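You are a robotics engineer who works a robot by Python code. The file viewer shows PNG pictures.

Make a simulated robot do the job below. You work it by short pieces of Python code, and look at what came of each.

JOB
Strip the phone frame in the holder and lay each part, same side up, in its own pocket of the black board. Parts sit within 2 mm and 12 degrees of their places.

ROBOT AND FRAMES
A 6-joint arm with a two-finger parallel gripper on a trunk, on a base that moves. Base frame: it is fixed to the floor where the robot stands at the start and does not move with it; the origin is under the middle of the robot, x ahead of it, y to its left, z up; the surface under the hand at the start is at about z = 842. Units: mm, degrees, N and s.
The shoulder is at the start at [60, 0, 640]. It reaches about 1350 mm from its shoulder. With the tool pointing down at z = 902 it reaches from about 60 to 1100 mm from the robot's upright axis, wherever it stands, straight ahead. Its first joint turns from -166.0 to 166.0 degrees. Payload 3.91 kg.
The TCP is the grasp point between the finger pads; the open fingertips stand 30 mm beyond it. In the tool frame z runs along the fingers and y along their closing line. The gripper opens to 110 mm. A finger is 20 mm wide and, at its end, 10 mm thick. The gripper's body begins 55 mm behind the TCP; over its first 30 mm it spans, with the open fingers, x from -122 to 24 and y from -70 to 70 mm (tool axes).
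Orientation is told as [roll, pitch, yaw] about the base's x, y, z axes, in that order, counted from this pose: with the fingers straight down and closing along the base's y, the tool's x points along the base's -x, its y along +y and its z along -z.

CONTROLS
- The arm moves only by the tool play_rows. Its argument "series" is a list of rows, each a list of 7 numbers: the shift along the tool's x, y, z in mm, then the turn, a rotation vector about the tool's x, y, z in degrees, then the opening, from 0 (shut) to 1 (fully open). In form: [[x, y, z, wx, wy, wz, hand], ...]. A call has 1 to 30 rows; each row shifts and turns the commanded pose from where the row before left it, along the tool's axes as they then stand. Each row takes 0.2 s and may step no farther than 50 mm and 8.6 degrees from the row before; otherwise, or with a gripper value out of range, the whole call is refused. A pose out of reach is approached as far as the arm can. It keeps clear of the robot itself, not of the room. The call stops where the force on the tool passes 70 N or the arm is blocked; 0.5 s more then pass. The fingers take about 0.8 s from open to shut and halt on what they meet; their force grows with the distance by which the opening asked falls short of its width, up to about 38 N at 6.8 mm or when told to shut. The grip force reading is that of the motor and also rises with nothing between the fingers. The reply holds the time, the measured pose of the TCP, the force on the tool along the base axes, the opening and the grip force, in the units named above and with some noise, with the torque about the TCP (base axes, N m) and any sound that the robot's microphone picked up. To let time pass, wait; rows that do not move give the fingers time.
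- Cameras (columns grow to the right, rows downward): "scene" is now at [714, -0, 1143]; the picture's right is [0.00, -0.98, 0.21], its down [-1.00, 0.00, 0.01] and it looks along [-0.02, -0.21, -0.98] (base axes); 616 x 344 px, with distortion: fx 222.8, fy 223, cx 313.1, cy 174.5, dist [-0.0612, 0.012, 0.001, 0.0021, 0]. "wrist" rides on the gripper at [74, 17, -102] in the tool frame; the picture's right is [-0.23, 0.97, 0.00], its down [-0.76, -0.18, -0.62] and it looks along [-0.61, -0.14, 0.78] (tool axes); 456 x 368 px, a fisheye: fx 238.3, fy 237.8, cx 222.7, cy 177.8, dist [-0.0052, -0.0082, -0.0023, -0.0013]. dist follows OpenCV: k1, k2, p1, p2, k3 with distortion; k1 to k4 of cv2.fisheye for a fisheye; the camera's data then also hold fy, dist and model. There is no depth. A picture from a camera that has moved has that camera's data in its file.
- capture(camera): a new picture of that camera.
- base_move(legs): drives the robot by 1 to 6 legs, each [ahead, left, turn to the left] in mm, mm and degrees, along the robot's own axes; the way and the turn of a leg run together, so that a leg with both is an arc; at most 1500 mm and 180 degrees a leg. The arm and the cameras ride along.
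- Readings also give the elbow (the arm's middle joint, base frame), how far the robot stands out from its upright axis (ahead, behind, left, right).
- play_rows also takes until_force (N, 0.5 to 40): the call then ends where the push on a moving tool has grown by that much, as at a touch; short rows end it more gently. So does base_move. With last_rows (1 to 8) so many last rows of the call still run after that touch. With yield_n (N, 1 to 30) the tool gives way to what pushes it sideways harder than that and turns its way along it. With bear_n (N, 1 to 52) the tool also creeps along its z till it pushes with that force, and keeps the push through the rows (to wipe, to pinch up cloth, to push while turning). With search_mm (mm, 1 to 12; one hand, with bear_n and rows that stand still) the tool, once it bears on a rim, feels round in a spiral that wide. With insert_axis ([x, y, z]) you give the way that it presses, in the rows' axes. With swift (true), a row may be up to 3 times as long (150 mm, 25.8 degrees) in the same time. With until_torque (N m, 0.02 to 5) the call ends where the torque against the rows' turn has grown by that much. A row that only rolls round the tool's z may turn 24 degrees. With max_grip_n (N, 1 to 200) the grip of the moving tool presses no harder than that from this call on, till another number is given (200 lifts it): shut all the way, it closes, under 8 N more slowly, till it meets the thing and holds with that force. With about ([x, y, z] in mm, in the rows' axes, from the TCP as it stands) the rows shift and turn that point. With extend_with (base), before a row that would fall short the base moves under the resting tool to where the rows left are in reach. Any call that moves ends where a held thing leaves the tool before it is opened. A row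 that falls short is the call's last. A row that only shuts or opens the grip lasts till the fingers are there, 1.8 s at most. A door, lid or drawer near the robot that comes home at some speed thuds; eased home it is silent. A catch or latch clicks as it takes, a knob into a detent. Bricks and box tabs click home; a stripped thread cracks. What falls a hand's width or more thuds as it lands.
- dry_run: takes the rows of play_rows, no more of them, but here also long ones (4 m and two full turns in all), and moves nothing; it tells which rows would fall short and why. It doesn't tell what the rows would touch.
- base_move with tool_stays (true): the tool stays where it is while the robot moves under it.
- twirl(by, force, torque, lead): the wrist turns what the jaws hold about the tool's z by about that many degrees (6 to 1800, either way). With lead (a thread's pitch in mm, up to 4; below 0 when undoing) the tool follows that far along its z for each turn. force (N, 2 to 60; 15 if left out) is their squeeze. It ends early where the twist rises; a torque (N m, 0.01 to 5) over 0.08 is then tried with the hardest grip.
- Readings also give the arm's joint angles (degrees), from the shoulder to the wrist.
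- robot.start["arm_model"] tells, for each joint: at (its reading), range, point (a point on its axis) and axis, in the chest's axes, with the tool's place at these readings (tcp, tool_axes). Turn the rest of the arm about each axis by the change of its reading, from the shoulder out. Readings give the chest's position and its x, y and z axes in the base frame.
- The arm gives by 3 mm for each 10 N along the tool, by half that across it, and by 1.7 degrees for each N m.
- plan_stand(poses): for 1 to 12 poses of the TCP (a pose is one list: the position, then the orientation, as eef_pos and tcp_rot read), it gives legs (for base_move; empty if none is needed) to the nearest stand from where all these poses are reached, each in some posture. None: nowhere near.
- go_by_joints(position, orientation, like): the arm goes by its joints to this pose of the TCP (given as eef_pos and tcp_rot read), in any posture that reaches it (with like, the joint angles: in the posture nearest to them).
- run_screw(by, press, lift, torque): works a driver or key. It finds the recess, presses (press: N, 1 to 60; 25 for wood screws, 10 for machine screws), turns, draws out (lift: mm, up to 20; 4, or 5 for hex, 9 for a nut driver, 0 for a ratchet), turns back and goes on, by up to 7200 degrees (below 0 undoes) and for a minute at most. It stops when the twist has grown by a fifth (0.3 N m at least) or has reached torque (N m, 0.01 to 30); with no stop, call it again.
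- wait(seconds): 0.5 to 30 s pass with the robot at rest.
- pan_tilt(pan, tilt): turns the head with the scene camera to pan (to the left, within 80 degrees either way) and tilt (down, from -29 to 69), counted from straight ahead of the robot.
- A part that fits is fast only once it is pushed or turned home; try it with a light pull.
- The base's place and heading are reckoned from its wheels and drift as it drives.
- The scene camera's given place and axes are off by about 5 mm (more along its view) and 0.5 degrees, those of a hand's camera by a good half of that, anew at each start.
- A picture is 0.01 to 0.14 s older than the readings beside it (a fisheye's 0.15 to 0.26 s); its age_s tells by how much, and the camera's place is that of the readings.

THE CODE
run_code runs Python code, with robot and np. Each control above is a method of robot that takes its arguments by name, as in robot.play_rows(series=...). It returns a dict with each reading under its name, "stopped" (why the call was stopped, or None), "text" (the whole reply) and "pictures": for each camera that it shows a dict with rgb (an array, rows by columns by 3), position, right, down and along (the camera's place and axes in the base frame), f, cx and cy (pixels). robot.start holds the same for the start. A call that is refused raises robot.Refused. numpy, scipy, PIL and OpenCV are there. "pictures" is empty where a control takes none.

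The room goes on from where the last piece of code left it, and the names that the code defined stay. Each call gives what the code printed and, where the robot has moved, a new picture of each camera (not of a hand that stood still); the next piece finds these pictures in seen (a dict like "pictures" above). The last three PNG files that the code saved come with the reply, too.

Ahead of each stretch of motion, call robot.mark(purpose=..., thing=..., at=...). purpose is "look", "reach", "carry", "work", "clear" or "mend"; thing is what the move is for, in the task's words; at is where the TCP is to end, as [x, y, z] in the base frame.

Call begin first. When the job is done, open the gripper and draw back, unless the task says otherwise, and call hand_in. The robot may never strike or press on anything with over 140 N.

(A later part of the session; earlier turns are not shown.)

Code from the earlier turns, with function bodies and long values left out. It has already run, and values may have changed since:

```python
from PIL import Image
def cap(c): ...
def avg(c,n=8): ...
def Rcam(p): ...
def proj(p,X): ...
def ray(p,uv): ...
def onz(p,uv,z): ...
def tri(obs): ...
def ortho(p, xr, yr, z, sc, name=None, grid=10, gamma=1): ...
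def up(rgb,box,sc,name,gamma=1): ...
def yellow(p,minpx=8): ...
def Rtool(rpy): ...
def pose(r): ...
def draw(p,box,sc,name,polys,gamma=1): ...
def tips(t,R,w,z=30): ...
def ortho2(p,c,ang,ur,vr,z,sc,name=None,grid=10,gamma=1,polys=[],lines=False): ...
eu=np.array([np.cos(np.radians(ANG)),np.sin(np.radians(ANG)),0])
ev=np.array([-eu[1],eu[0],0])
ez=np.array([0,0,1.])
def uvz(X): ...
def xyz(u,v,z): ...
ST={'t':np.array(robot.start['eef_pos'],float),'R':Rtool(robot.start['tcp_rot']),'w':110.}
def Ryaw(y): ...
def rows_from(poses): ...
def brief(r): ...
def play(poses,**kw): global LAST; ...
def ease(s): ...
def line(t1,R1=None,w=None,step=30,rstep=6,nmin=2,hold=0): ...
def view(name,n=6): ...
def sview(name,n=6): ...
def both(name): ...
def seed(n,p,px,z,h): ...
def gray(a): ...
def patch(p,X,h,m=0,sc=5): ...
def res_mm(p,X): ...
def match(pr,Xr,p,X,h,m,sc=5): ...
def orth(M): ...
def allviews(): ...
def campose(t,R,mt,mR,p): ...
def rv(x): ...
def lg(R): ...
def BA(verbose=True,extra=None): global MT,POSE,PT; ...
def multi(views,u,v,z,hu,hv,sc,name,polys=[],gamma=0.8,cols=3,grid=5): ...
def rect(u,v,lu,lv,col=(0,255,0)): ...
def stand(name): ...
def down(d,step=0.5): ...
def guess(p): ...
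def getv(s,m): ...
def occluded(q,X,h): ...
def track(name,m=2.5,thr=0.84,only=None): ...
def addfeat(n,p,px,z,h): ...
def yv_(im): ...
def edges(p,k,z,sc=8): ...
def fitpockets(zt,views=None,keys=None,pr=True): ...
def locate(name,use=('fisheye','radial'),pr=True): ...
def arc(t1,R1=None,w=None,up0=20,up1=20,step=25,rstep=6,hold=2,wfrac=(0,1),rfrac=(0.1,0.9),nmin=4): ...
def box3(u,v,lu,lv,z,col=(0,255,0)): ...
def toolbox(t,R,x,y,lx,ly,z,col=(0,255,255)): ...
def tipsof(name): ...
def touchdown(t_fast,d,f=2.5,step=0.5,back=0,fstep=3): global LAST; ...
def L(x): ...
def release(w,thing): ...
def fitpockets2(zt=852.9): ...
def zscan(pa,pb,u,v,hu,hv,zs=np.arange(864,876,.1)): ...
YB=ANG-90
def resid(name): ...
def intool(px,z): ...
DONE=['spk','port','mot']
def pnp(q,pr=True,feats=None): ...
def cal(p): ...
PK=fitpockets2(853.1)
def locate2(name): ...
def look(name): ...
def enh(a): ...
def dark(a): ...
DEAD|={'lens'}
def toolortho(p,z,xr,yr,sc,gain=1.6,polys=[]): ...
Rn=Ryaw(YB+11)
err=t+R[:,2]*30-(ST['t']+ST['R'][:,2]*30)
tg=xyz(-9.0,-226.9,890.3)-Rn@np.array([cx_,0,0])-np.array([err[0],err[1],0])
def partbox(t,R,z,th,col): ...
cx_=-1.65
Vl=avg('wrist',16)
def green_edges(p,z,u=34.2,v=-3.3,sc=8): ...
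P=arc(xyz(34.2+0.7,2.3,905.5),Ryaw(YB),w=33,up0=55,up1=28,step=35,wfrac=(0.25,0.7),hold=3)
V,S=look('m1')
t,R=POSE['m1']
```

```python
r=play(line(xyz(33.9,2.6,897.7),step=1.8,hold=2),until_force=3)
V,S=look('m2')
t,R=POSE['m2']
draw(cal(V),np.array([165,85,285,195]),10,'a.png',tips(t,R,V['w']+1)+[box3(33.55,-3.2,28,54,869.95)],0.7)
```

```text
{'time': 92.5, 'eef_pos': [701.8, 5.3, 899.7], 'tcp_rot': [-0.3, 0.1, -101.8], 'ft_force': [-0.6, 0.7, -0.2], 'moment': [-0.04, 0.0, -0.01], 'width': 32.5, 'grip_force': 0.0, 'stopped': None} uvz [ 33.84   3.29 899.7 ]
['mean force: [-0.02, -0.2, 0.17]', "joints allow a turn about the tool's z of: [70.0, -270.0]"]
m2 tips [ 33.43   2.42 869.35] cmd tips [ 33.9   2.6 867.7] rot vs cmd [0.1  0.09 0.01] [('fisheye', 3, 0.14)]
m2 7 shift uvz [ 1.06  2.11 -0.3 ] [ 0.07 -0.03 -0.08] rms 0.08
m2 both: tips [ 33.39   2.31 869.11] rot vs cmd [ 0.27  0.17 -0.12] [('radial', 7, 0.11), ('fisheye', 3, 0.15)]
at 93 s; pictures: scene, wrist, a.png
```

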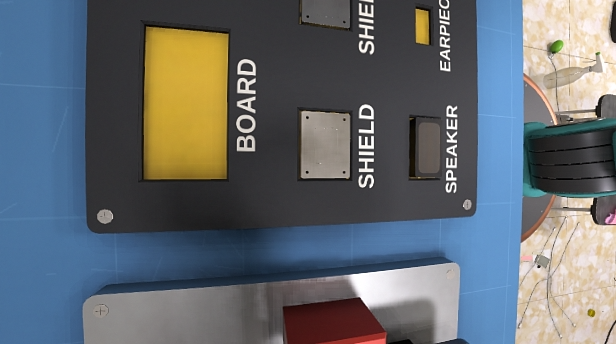

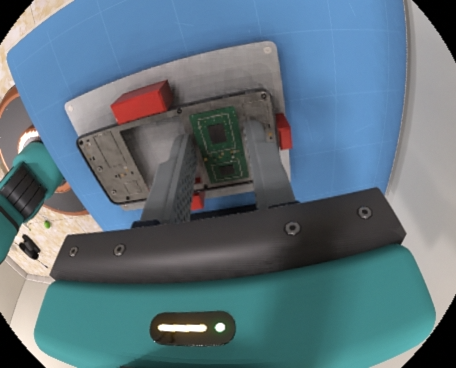

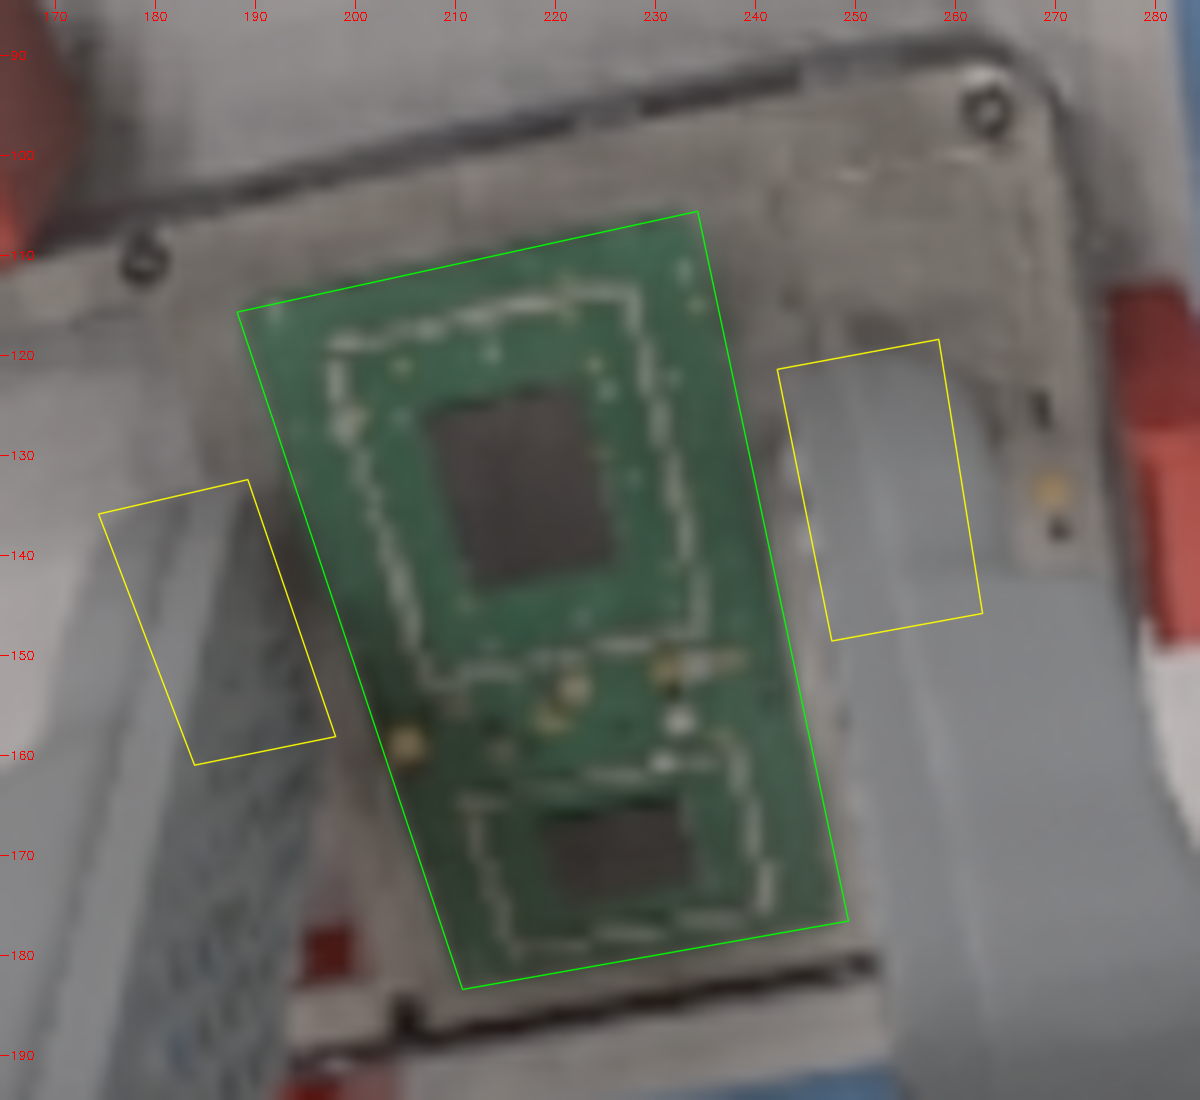

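```python
t1=ST['t']-ez*1.1
r=play([(t1,ST['R'],ST['w']),(t1,ST['R'],ST['w']),(t1,ST['R'],0)],max_grip_n=17)
V,S=look('m3')
if 26<r['width']<29 and tipsof('m3')[2]<868.8:
    robot.mark(purpose='carry',thing='board',at=L(xyz(43.2,-125.5,883.5)))
    r=play(line(ST['t']+ez*11,step=2.0,hold=1))
    V2=avg('wrist',8)
    Image.fromarray(np.hstack([up(v['rgb'],(180,95,260,195),10,None,0.6) for v in (V,V2)])).save('a.png')
```

```text
{'time': 93.6, 'eef_pos': [701.1, 5.2, 896.8], 'tcp_rot': [-0.2, 0.1, -101.9], 'ft_force': [1.4, -0.6, 0.9], 'moment': [-0.03, -0.03, -0.01], 'width': 27.4, 'grip_force': 14.3, 'stopped': None} uvz [ 33.18   3.05 896.8 ]
['mean force: [0.9, -0.34, 1.74]', "joints allow a turn about the tool's z of: [70.0, -270.0]"]
m3 tips [ 33.33   2.27 867.66] cmd tips [ 33.9   2.6 866.6] rot vs cmd [ 0.07  0.25 -0.07] [('fisheye', 3, 0.08)]
m3 7 shift uvz [1.05 2.5  0.74] [ 0.04 -0.26 -0.01] rms 0.05
m3 both: tips [ 33.41   2.58 868.21] rot vs cmd [ 0.14  0.17 -0.12] [('radial', 7, 0.11), ('fisheye', 3, 0.13)]
{'time': 95.1, 'eef_pos': [701.1, 4.2, 907.8], 'tcp_rot': [-0.2, 0.1, -101.9], 'ft_force': [-0.4, 0.1, -0.6], 'moment': [0.01, -0.04, 0.02], 'width': 27.4, 'grip_force': 14.2, 'stopped': None} uvz [ 33.38   2.07 907.8 ]
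["joints allow a turn about the tool's z of: [70.0, -270.0]", 'heard: pop']
at 95 s; pictures: scene, wrist, a.png
```

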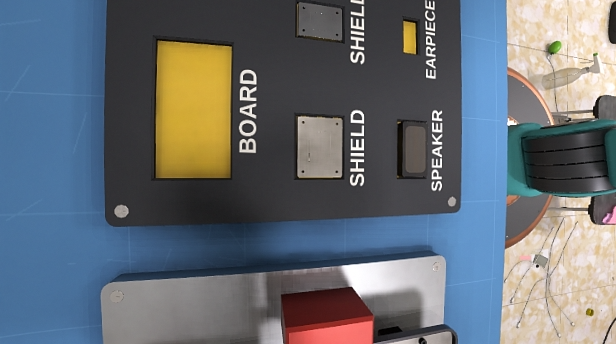

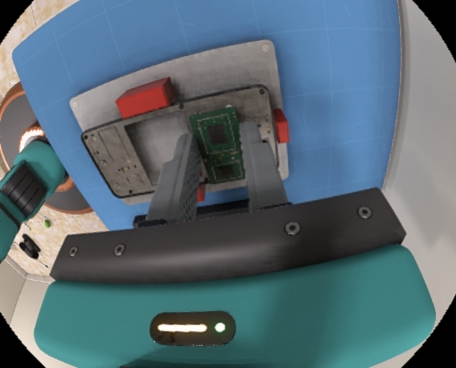

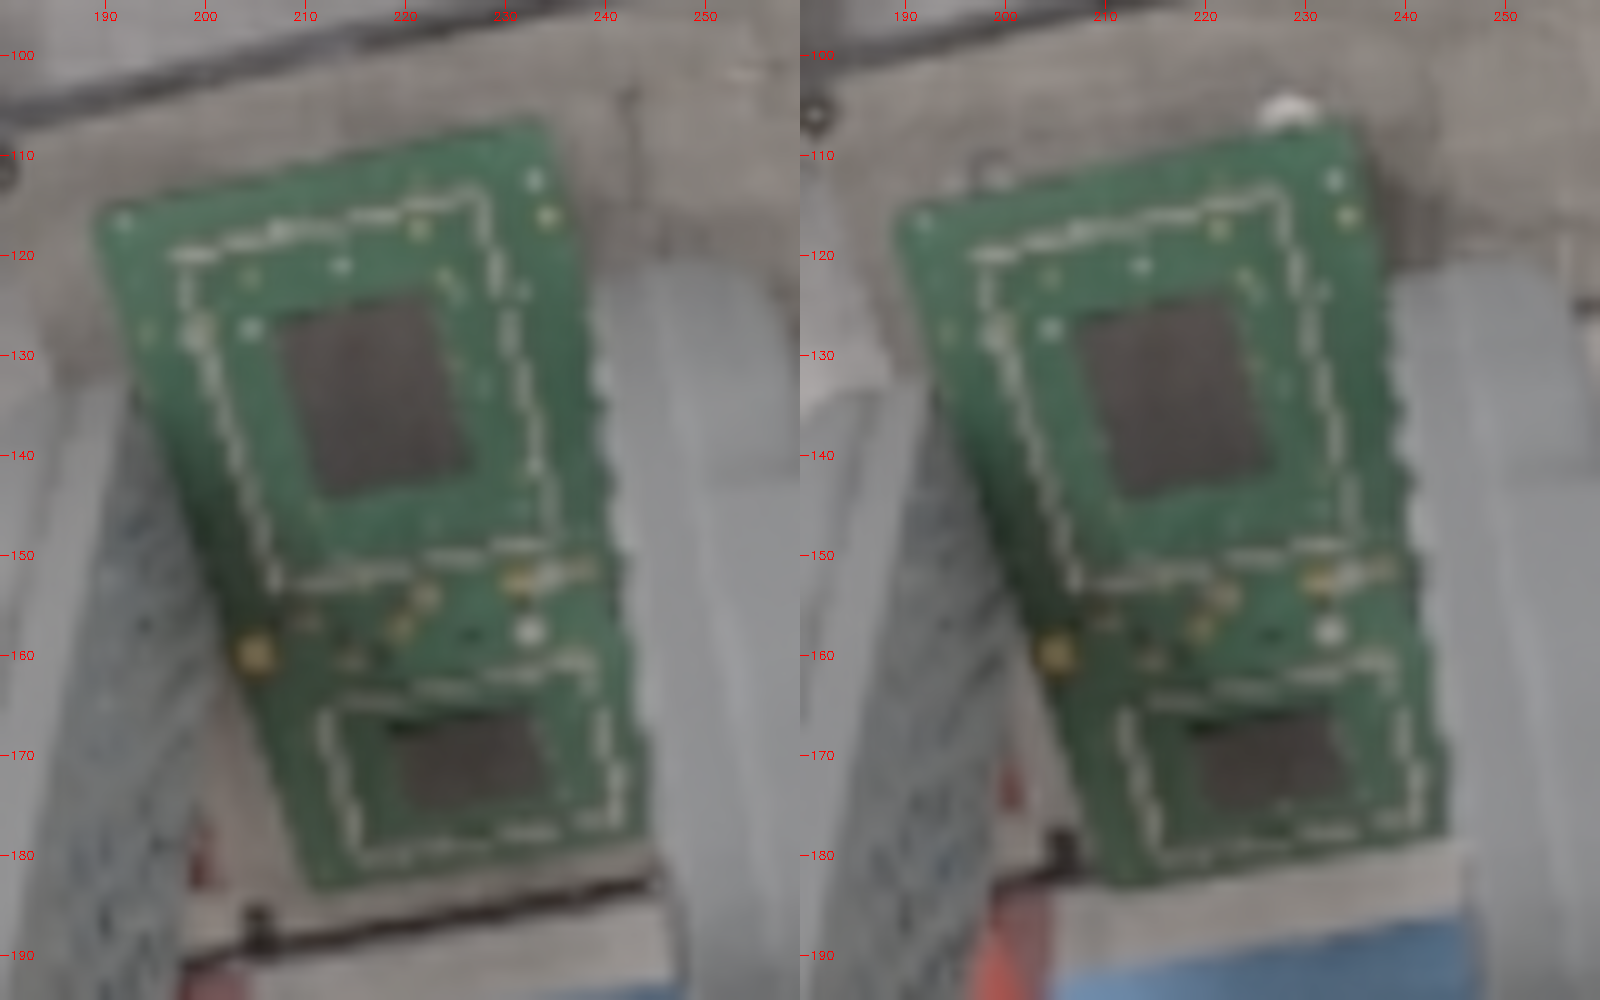

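```python
DEAD|={'pcb1','pcb2','via1'}; DONE.append('board')
bx=-5.65
P=arc(xyz(43.17+0.5,-131.05-bx+0.4,885.8),up0=25,up1=42,step=33,hold=3)
print(np.array([uvz(p[0]) for p in P]).round(1))
r=play(P)
V,S=look('n1')
t,R=POSE['n1']; print('part at',uvz(t+R@np.array([bx,0,28])),np.round(PK['board'],2))
draw(cal(V),np.array([175,95,265,195]),12,'a.png',[box3(*PK['board'][:4],852.4),toolbox(t,R,bx,0,54,28,28.0)],0.6)
multi([S],15,-222,853.6,42,22,12,'b.png',[rect(*PK[k]) for k in PK],cols=1,gamma=.6,grid=5)
```

```text
[[  34.2   -1.3  914.5]
 [  35.7  -21.2  921.3]
 [  37.9  -50.1  922.6]
 [  40.3  -81.4  918.5]
 [  42.4 -108.6  908.6]
 [  43.5 -123.3  893.8]
 [  43.7 -125.   885.8]
 [  43.7 -125.   885.8]
 [  43.7 -125.   885.8]
 [  43.7 -125.   885.8]]
{'time': 97.2, 'eef_pos': [684.6, -122.9, 885.1], 'tcp_rot': [-0.4, 0.2, -101.9], 'ft_force': [0.5, -0.1, 0.2], 'moment': [0.01, -0.02, 0.01], 'width': 27.4, 'grip_force': 14.0, 'stopped': None} uvz [  43.22 -125.72  885.1 ]
['mean force: [0.26, -0.21, -0.03]', "joints allow a turn about the tool's z of: [80.0, -260.0]"]
n1 tips [  42.64 -125.73  856.  ] cmd tips [  43.67 -125.    855.8 ] rot vs cmd [ 0.33  0.26 -0.1 ] [('fisheye', 7, 0.15)]
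n1 5 shift uvz [1.12 2.19 0.37] [-0.07 -0.19 -0.05] rms 0.09
n1 both: tips [  42.63 -125.75  856.19] rot vs cmd [ 0.27  0.2  -0.13] [('radial', 5, 0.21), ('fisheye', 7, 0.14)]
part at [  42.62722532 -131.40726031  858.17245824] [  43.17 -131.16   28.74   54.74]
at 97 s; pictures: scene, wrist, a.png, b.png
```

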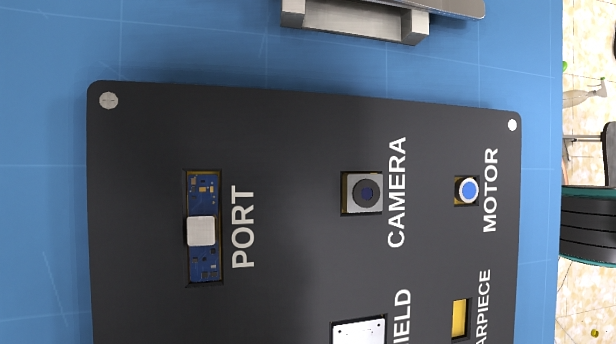

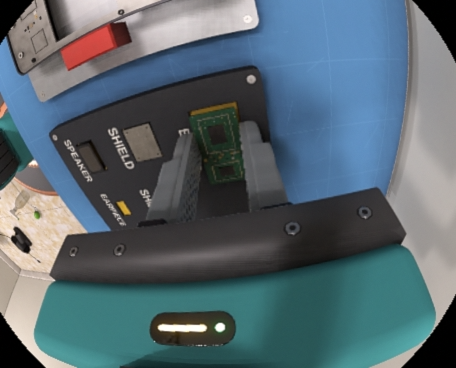

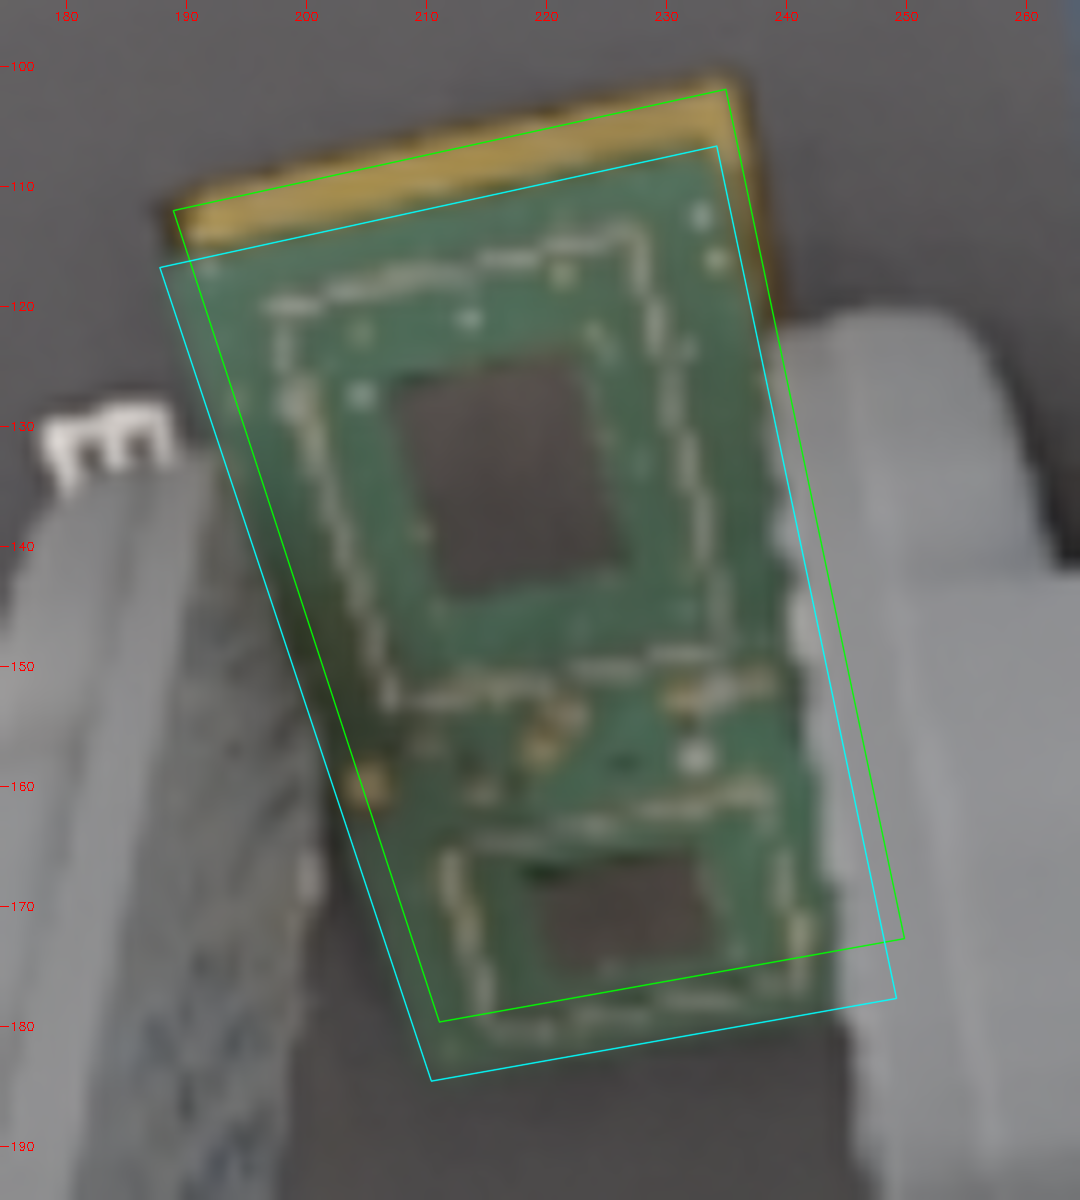

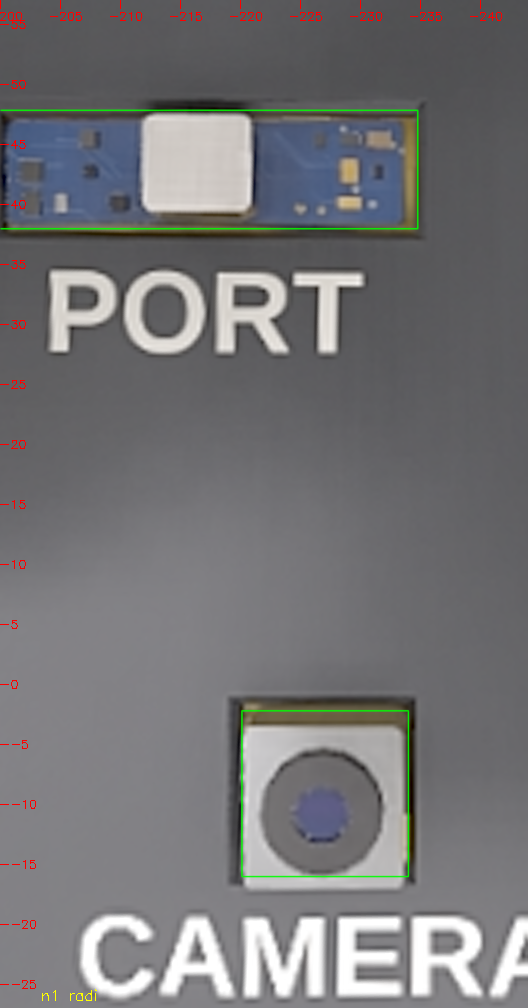

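```python
r=touchdown(ST['t']+0.5*eu+0.5*ev-ez*1.0,4.0,f=2.5)
V,S=look('n2')
t,R=POSE['n2']; print('part at',uvz(t+R@np.array([bx,0,28])),np.round(PK['board'],2))
draw(cal(V),np.array([175,95,265,195]),12,'a.png',[box3(*PK['board'][:4],852.4),toolbox(t,R,bx,0,54,28,28.0)],0.6)
```

```text
{'time': 99.1, 'eef_pos': [684.3, -123.0, 884.5], 'tcp_rot': [-0.3, 0.3, -101.9], 'ft_force': [0.1, 1.2, 1.1], 'moment': [-0.03, -0.03, 0.02], 'width': 27.4, 'grip_force': 14.4, 'stopped': "stopped in row 7: the force on the tool changed by as much as was asked; the commanded pose now lies on the row's line, as far along as the tool got"} uvz [  42.95 -125.88  884.5 ]
["joints allow a turn about the tool's z of: [80.0, -260.0]", "stopped in row 7: the force on the tool changed by as much as was asked; the commanded pose now lies on the row's line, as far along as the tool got"]
rows z [884.8, 884.3, 883.8, 883.3, 882.8, 882.3, 881.8, 881.3, 880.8]
n2 tips [  43.33 -125.22  853.93] cmd tips [  44.17 -124.5   854.5 ] rot vs cmd [ 0.3   0.09 -0.12] [('fisheye', 6, 0.12)]
n2 5 shift uvz [1.04 2.13 0.37] [ 0.01 -0.11  0.02] rms 0.11
n2 both: tips [  43.29 -125.25  853.94] rot vs cmd [ 0.23  0.13 -0.14] [('radial', 5, 0.18), ('fisheye', 6, 0.13)]
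part at [  43.28137829 -130.91038325  855.92379957] [  43.17 -131.16   28.74   54.74]
at 99 s; pictures: scene, wrist, a.png
```

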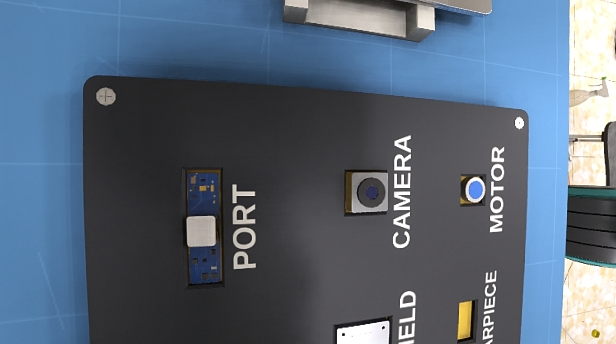

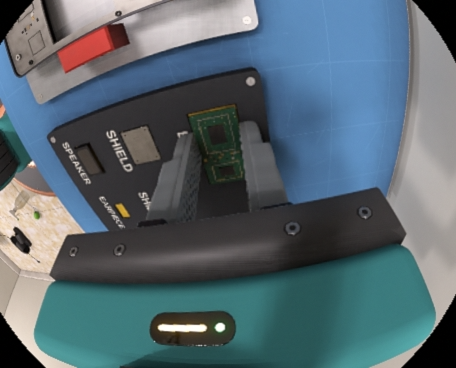

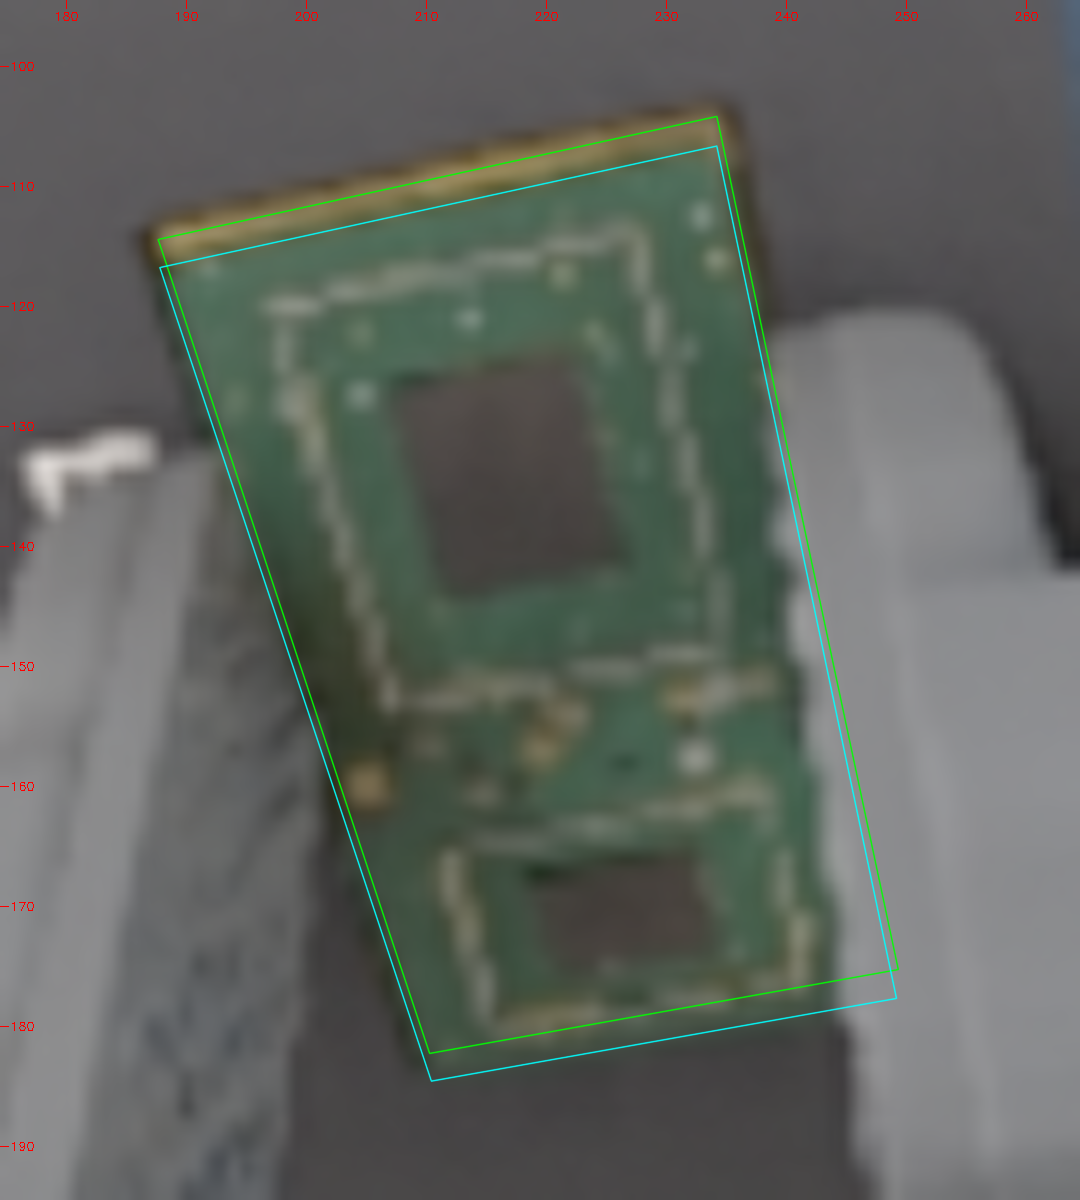

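```python
ST['t'][2]=883.8
release(32.5,'board')
V3=avg('wrist',4)
robot.mark(purpose='reach',thing='earpiece',at=L(xyz(60.45,-22.4,899.3)))
P=arc(xyz(60.45+0.8,-22.3,906),w=11,up0=58,up1=26,step=33,wfrac=(0.25,0.8),hold=3)
print(np.array([list(uvz(p[0]))+[p[2]] for p in P]).round(1))
r=play(P)
V,S=look('o1')
t,R=POSE['o1']
draw(cal(V),np.array([165,85,285,175]),10,'a.png',tips(t,R,V['w']+1)+[box3(60.45,-17,7,16,870.9,(0,255,255))],0.7)
multi([S],43,-131,852.2,20,34,18,'b.png',[rect(*PK[k]) for k in PK],cols=1,gamma=.6,grid=5)
```

```text
{'time': 100.1, 'eef_pos': [684.3, -122.7, 884.6], 'tcp_rot': [-0.3, 0.3, -101.9], 'ft_force': [-1.3, -1.0, -0.1], 'moment': [-0.07, 0.0, -0.02], 'width': 32.2, 'grip_force': 0.0, 'stopped': None} uvz [  42.89 -125.58  884.6 ]
['mean force: [-0.09, -0.11, 0.73]', "joints allow a turn about the tool's z of: [80.0, -260.0]"]
[[  44.3 -123.9  891.2   32.5]
 [  45.6 -116.   908.5   31.1]
 [  49.2  -94.4  922.5   25.5]
 [  53.9  -66.5  926.6   19.9]
 [  58.1  -40.9  922.6   14.4]
 [  60.8  -24.8  912.9   11. ]
 [  61.2  -22.3  906.    11. ]
 [  61.2  -22.3  906.    11. ]
 [  61.2  -22.3  906.    11. ]
 [  61.2  -22.3  906.    11. ]]
{'time': 102.2, 'eef_pos': [723.1, -24.4, 906.1], 'tcp_rot': [-0.2, 0.3, -101.9], 'ft_force': [0.2, 0.0, 0.0], 'moment': [0.0, 0.0, -0.01], 'width': 11.5, 'grip_force': 0.0, 'stopped': None} uvz [ 60.77 -21.43 906.1 ]
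['mean force: [0.04, 0.2, 0.03]', "joints allow a turn about the tool's z of: [70.0, -270.0]"]
o1 tips [ 60.54 -22.99 876.66] cmd tips [ 61.25 -22.3  876.  ] rot vs cmd [ 0.16  0.07 -0.19] [('fisheye', 4, 0.13)]
o1 9 shift uvz [ 0.89  3.13 -0.49] [-0.1  -0.11  0.09] rms 0.07
o1 both: tips [ 60.64 -22.71 877.34] rot vs cmd [ 0.54 -0.13 -0.3 ] [('radial', 9, 0.4), ('fisheye', 4, 0.26)]
at 102 s; pictures: scene, wrist, a.png, b.png
```

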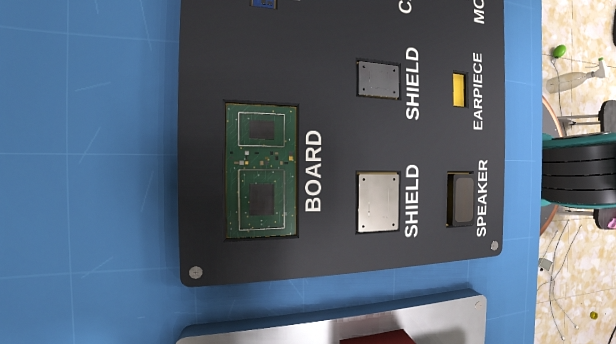

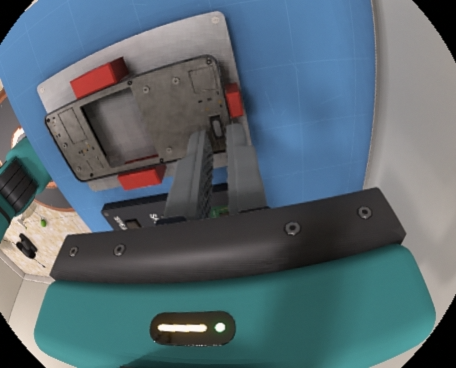

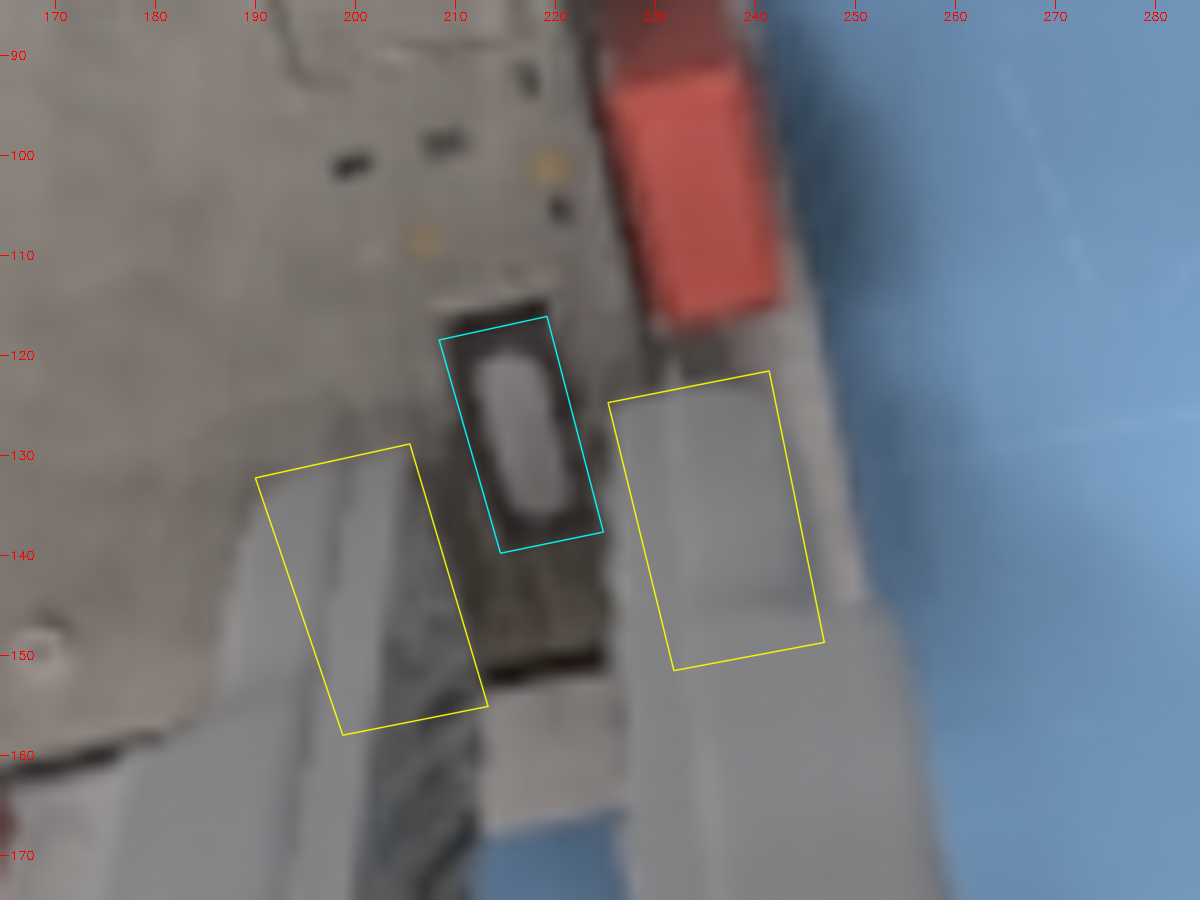

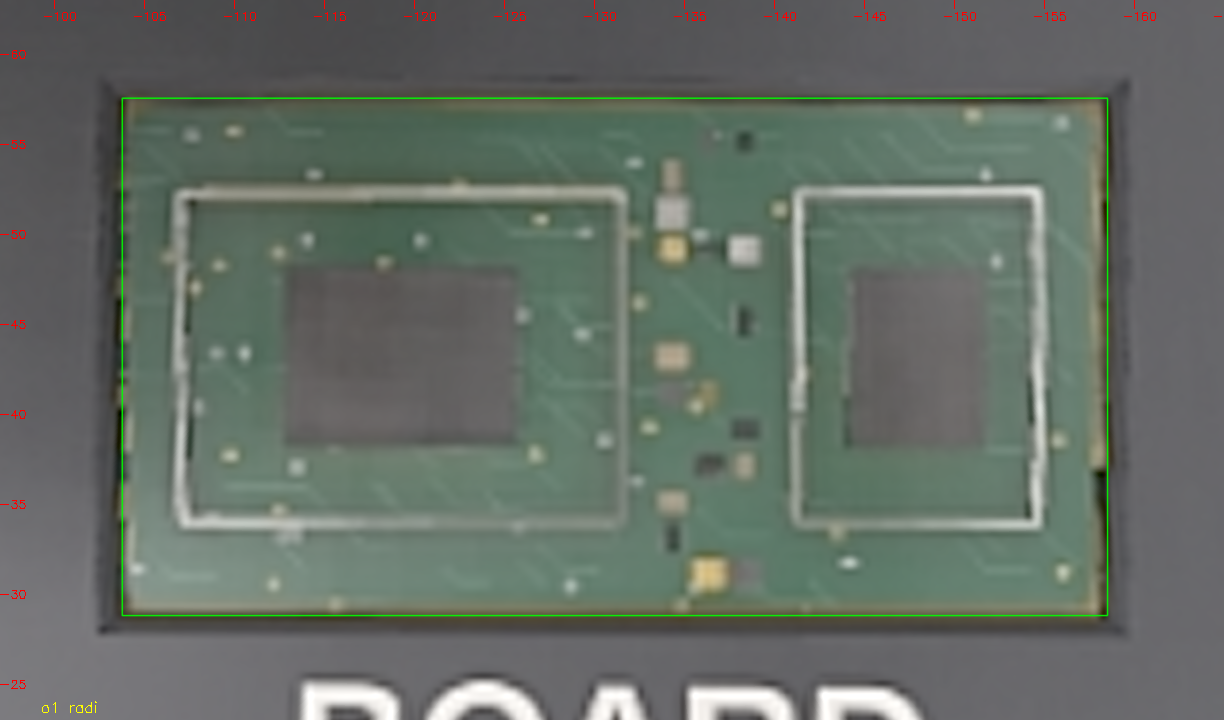

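```python
r=touchdown(ST['t']-ez*6.0,4.0,f=2,back=0.2)
V,S=look('o2')
t,R=POSE['o2']
draw(cal(V),np.array([180,100,260,160]),15,'a.png',tips(t,R,V['w']+1)+[box3(60.45,-17,7,16,870.9,(0,255,255))],0.7)
```

```text
{'time': 104.4, 'eef_pos': [722.6, -25.8, 899.8], 'tcp_rot': [-0.2, 0.3, -101.9], 'ft_force': [0.9, -0.6, 1.0], 'moment': [0.0, 0.03, 0.04], 'width': 11.5, 'grip_force': 0.1, 'stopped': None} uvz [ 60.56 -22.9  899.8 ]
["joints allow a turn about the tool's z of: [70.0, -270.0]", 'a touch in row 6; it went on from row 11']
rows z [903.0, 900.0, 899.5, 899.0, 898.5, 898.0, 897.5, 897.0, 896.5, 896.0]
o2 tips [ 60.36 -22.84 869.57] cmd tips [ 61.25 -22.3  869.8 ] rot vs cmd [ 0.3   0.03 -0.19] [('fisheye', 3, 0.08)]
o2 9 shift uvz [ 0.86  2.44 -0.2 ] [-0.24 -0.06  0.08] rms 0.09
o2 both: tips [ 60.33 -22.86 869.53] rot vs cmd [ 0.22  0.09 -0.22] [('radial', 9, 0.11), ('fisheye', 3, 0.09)]
at 104 s; pictures: scene, wrist, a.png
```

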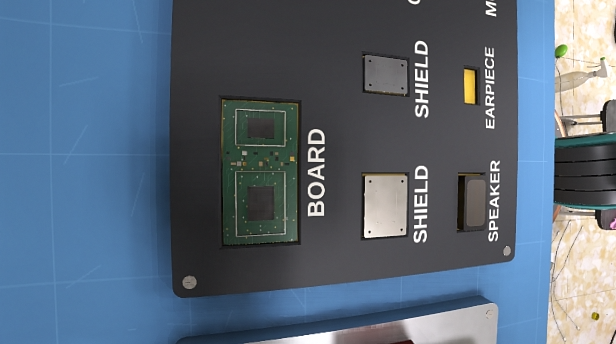

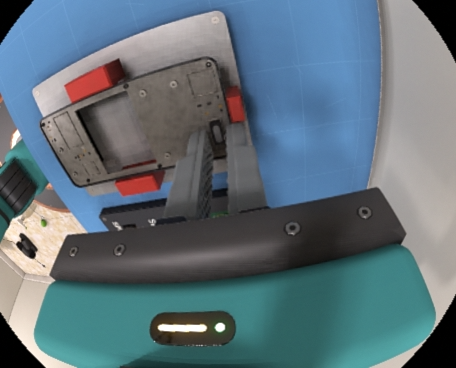

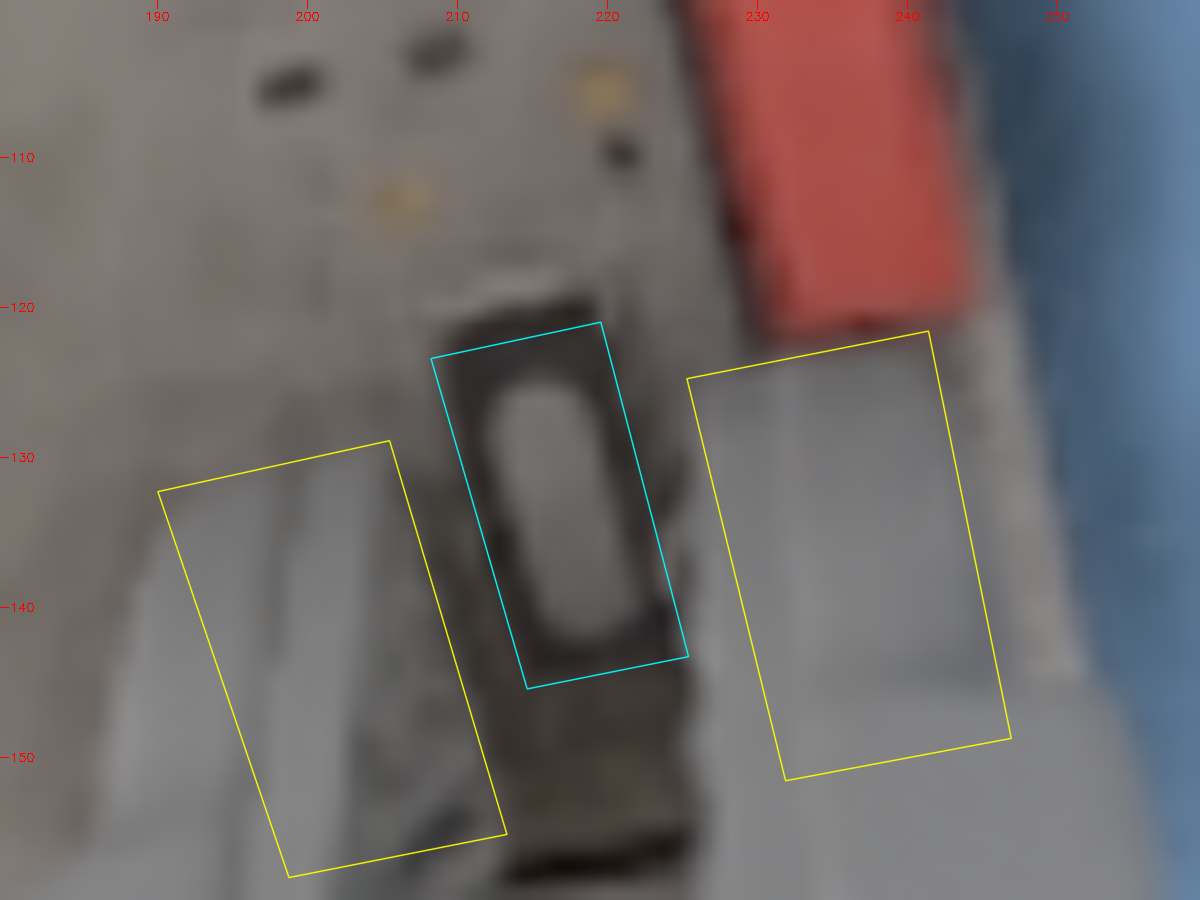

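```python
ST['t']=xyz(61.25,-22.3,899.3)
t1=ST['t']-ez*0.2
r=play([(t1,ST['R'],ST['w']),(t1,ST['R'],0)],max_grip_n=13)
V,S=look('o3')
if 4.5<r['width']<8:
    robot.mark(purpose='carry',thing='earpiece',at=L(xyz(-54.9,-178.5,884)))
    r=play(line(ST['t']+ez*11,step=2.2,hold=1))
    V2=avg('wrist',8)
    Image.fromarray(np.hstack([up(v['rgb'],(190,105,245,160),14,None,0.6) for v in (V,V2)])).save('a.png')
```

```text
{'time': 105.5, 'eef_pos': [722.7, -25.8, 899.8], 'tcp_rot': [-0.2, 0.2, -102.0], 'ft_force': [-0.6, -0.1, -0.2], 'moment': [-0.03, -0.04, 0.01], 'width': 6.1, 'grip_force': 12.4, 'stopped': None} uvz [ 60.66 -22.88 899.8 ]
["joints allow a turn about the tool's z of: [70.0, -270.0]"]
o3 tips [ 60.36 -22.85 869.55] cmd tips [ 61.25 -22.3  869.1 ] rot vs cmd [ 0.18  0.06 -0.2 ] [('fisheye', 4, 0.09)]
o3 9 shift uvz [ 0.93  2.4  -0.1 ] [-0.15 -0.09  0.07] rms 0.09
o3 both: tips [ 60.36 -22.84 869.56] rot vs cmd [ 0.17  0.09 -0.22] [('radial', 9, 0.11), ('fisheye', 4, 0.1)]
{'time': 106.8, 'eef_pos': [723.1, -25.4, 904.9], 'tcp_rot': [-0.3, 0.2, -101.9], 'ft_force': [0.2, 0.0, -0.3], 'moment': [-0.03, 0.0, -0.01], 'width': 0.3, 'grip_force': 0.0, 'stopped': 'stopped in row 5: the held thing left the tool; the commanded pose is now the measured one'} uvz [ 60.97 -22.41 904.9 ]
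["joints allow a turn about the tool's z of: [70.0, -270.0]", 'stopped in row 5: the held thing left the tool; the commanded pose is now the measured one']
at 107 s; pictures: scene, wrist, a.png
```

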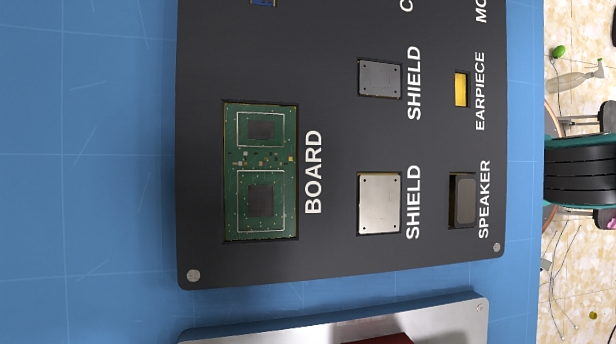

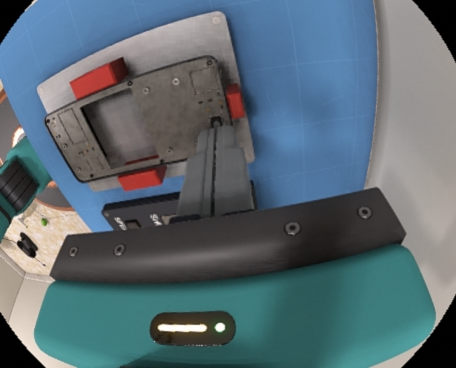

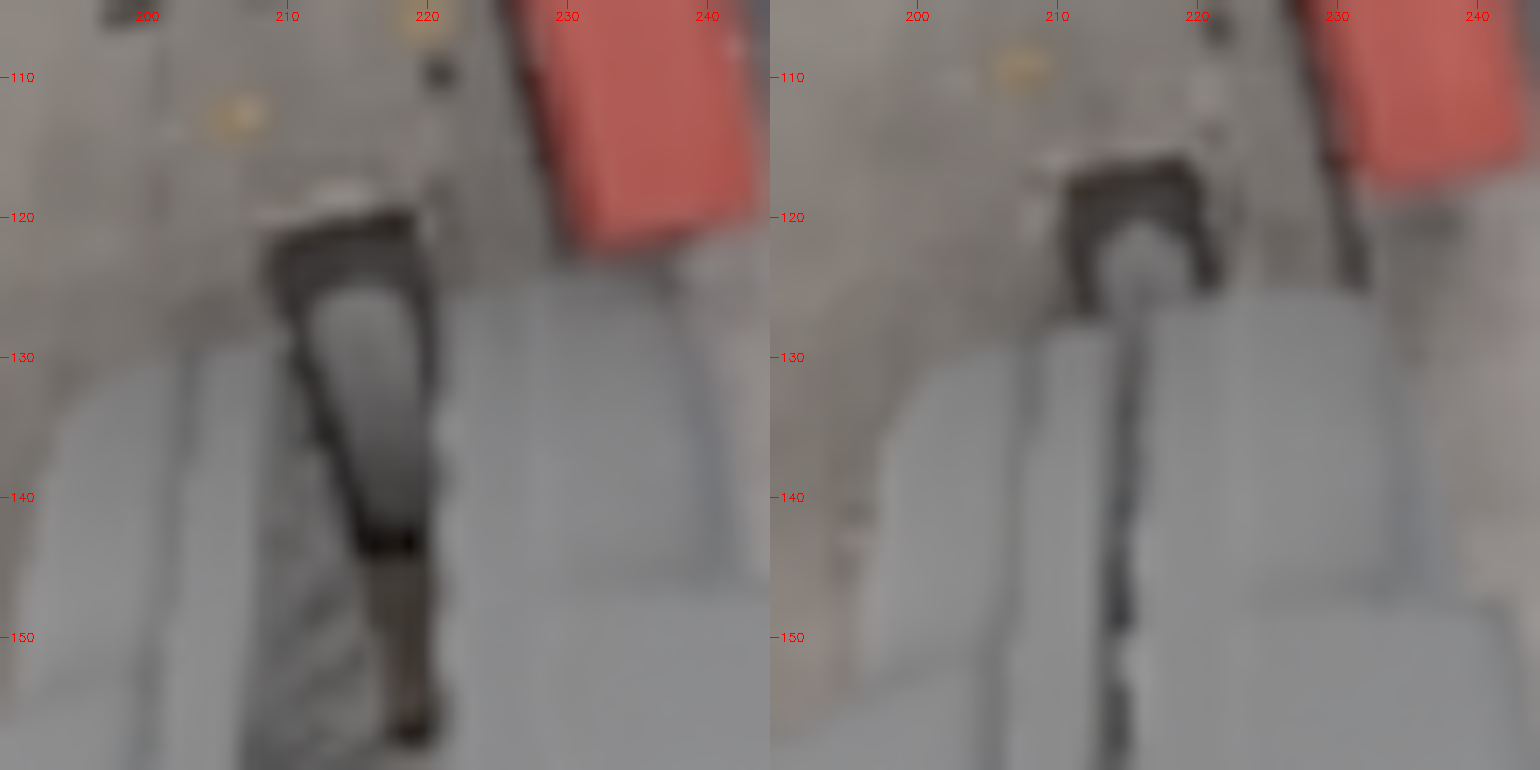

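```python
V,S=look('o4'); t,R=POSE['o4']
ST['t']=t.copy(); ST['R']=Ryaw(YB); ST['w']=0.3
print(uvz(t))
robot.mark(purpose='mend',thing='earpiece',at=L(xyz(60.45,-22.1,899)))
t1=xyz(60.45,-22.1,904.2)
r=play([(t1,ST['R'],11),(t1,ST['R'],11),(t1,ST['R'],11)])
V,S=look('o5'); t,R=POSE['o5']
draw(cal(V),np.array([180,100,260,160]),15,'a.png',tips(t,R,V['w']+1)+[box3(60.45,-17,7,16,870.9,(0,255,255))],0.7)
```

```text
o4 tips [ 60.09 -22.81 875.33] cmd tips [ 61.25 -22.3  880.1 ] rot vs cmd [ 0.19  0.28 -0.21] [('fisheye', 4, 0.12)]
o4 9 shift uvz [ 0.97  2.59 -1.08] [-0.14 -0.19  0.12] rms 0.07
o4 both: tips [ 60.08 -22.81 875.3 ] rot vs cmd [ 0.56  0.08 -0.18] [('radial', 9, 0.29), ('fisheye', 4, 0.17)]
[ 60.18707713 -23.08438878 905.3001454 ]
{'time': 107.4, 'eef_pos': [722.1, -24.2, 902.9], 'tcp_rot': [-0.4, 0.0, -101.9], 'ft_force': [0.6, 0.3, 0.4], 'moment': [0.01, 0.02, -0.01], 'width': 10.8, 'grip_force': 0.0, 'stopped': None} uvz [ 59.75 -21.44 902.9 ]
['mean force: [0.27, 0.01, 0.14]', "joints allow a turn about the tool's z of: [70.0, -270.0]"]
o5 tips [ 60.12 -21.87 873.08] cmd tips [ 60.45 -22.1  874.2 ] rot vs cmd [ 0.05  0.35 -0.18] [('fisheye', 3, 0.04)]
o5 9 shift uvz [ 0.88  2.6  -0.09] [ 0.   -0.18  0.08] rms 0.09
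o5 both: tips [ 60.16 -21.71 873.36] rot vs cmd [ 0.27  0.25 -0.23] [('radial', 9, 0.18), ('fisheye', 3, 0.12)]
at 107 s; pictures: scene, wrist, a.png
```

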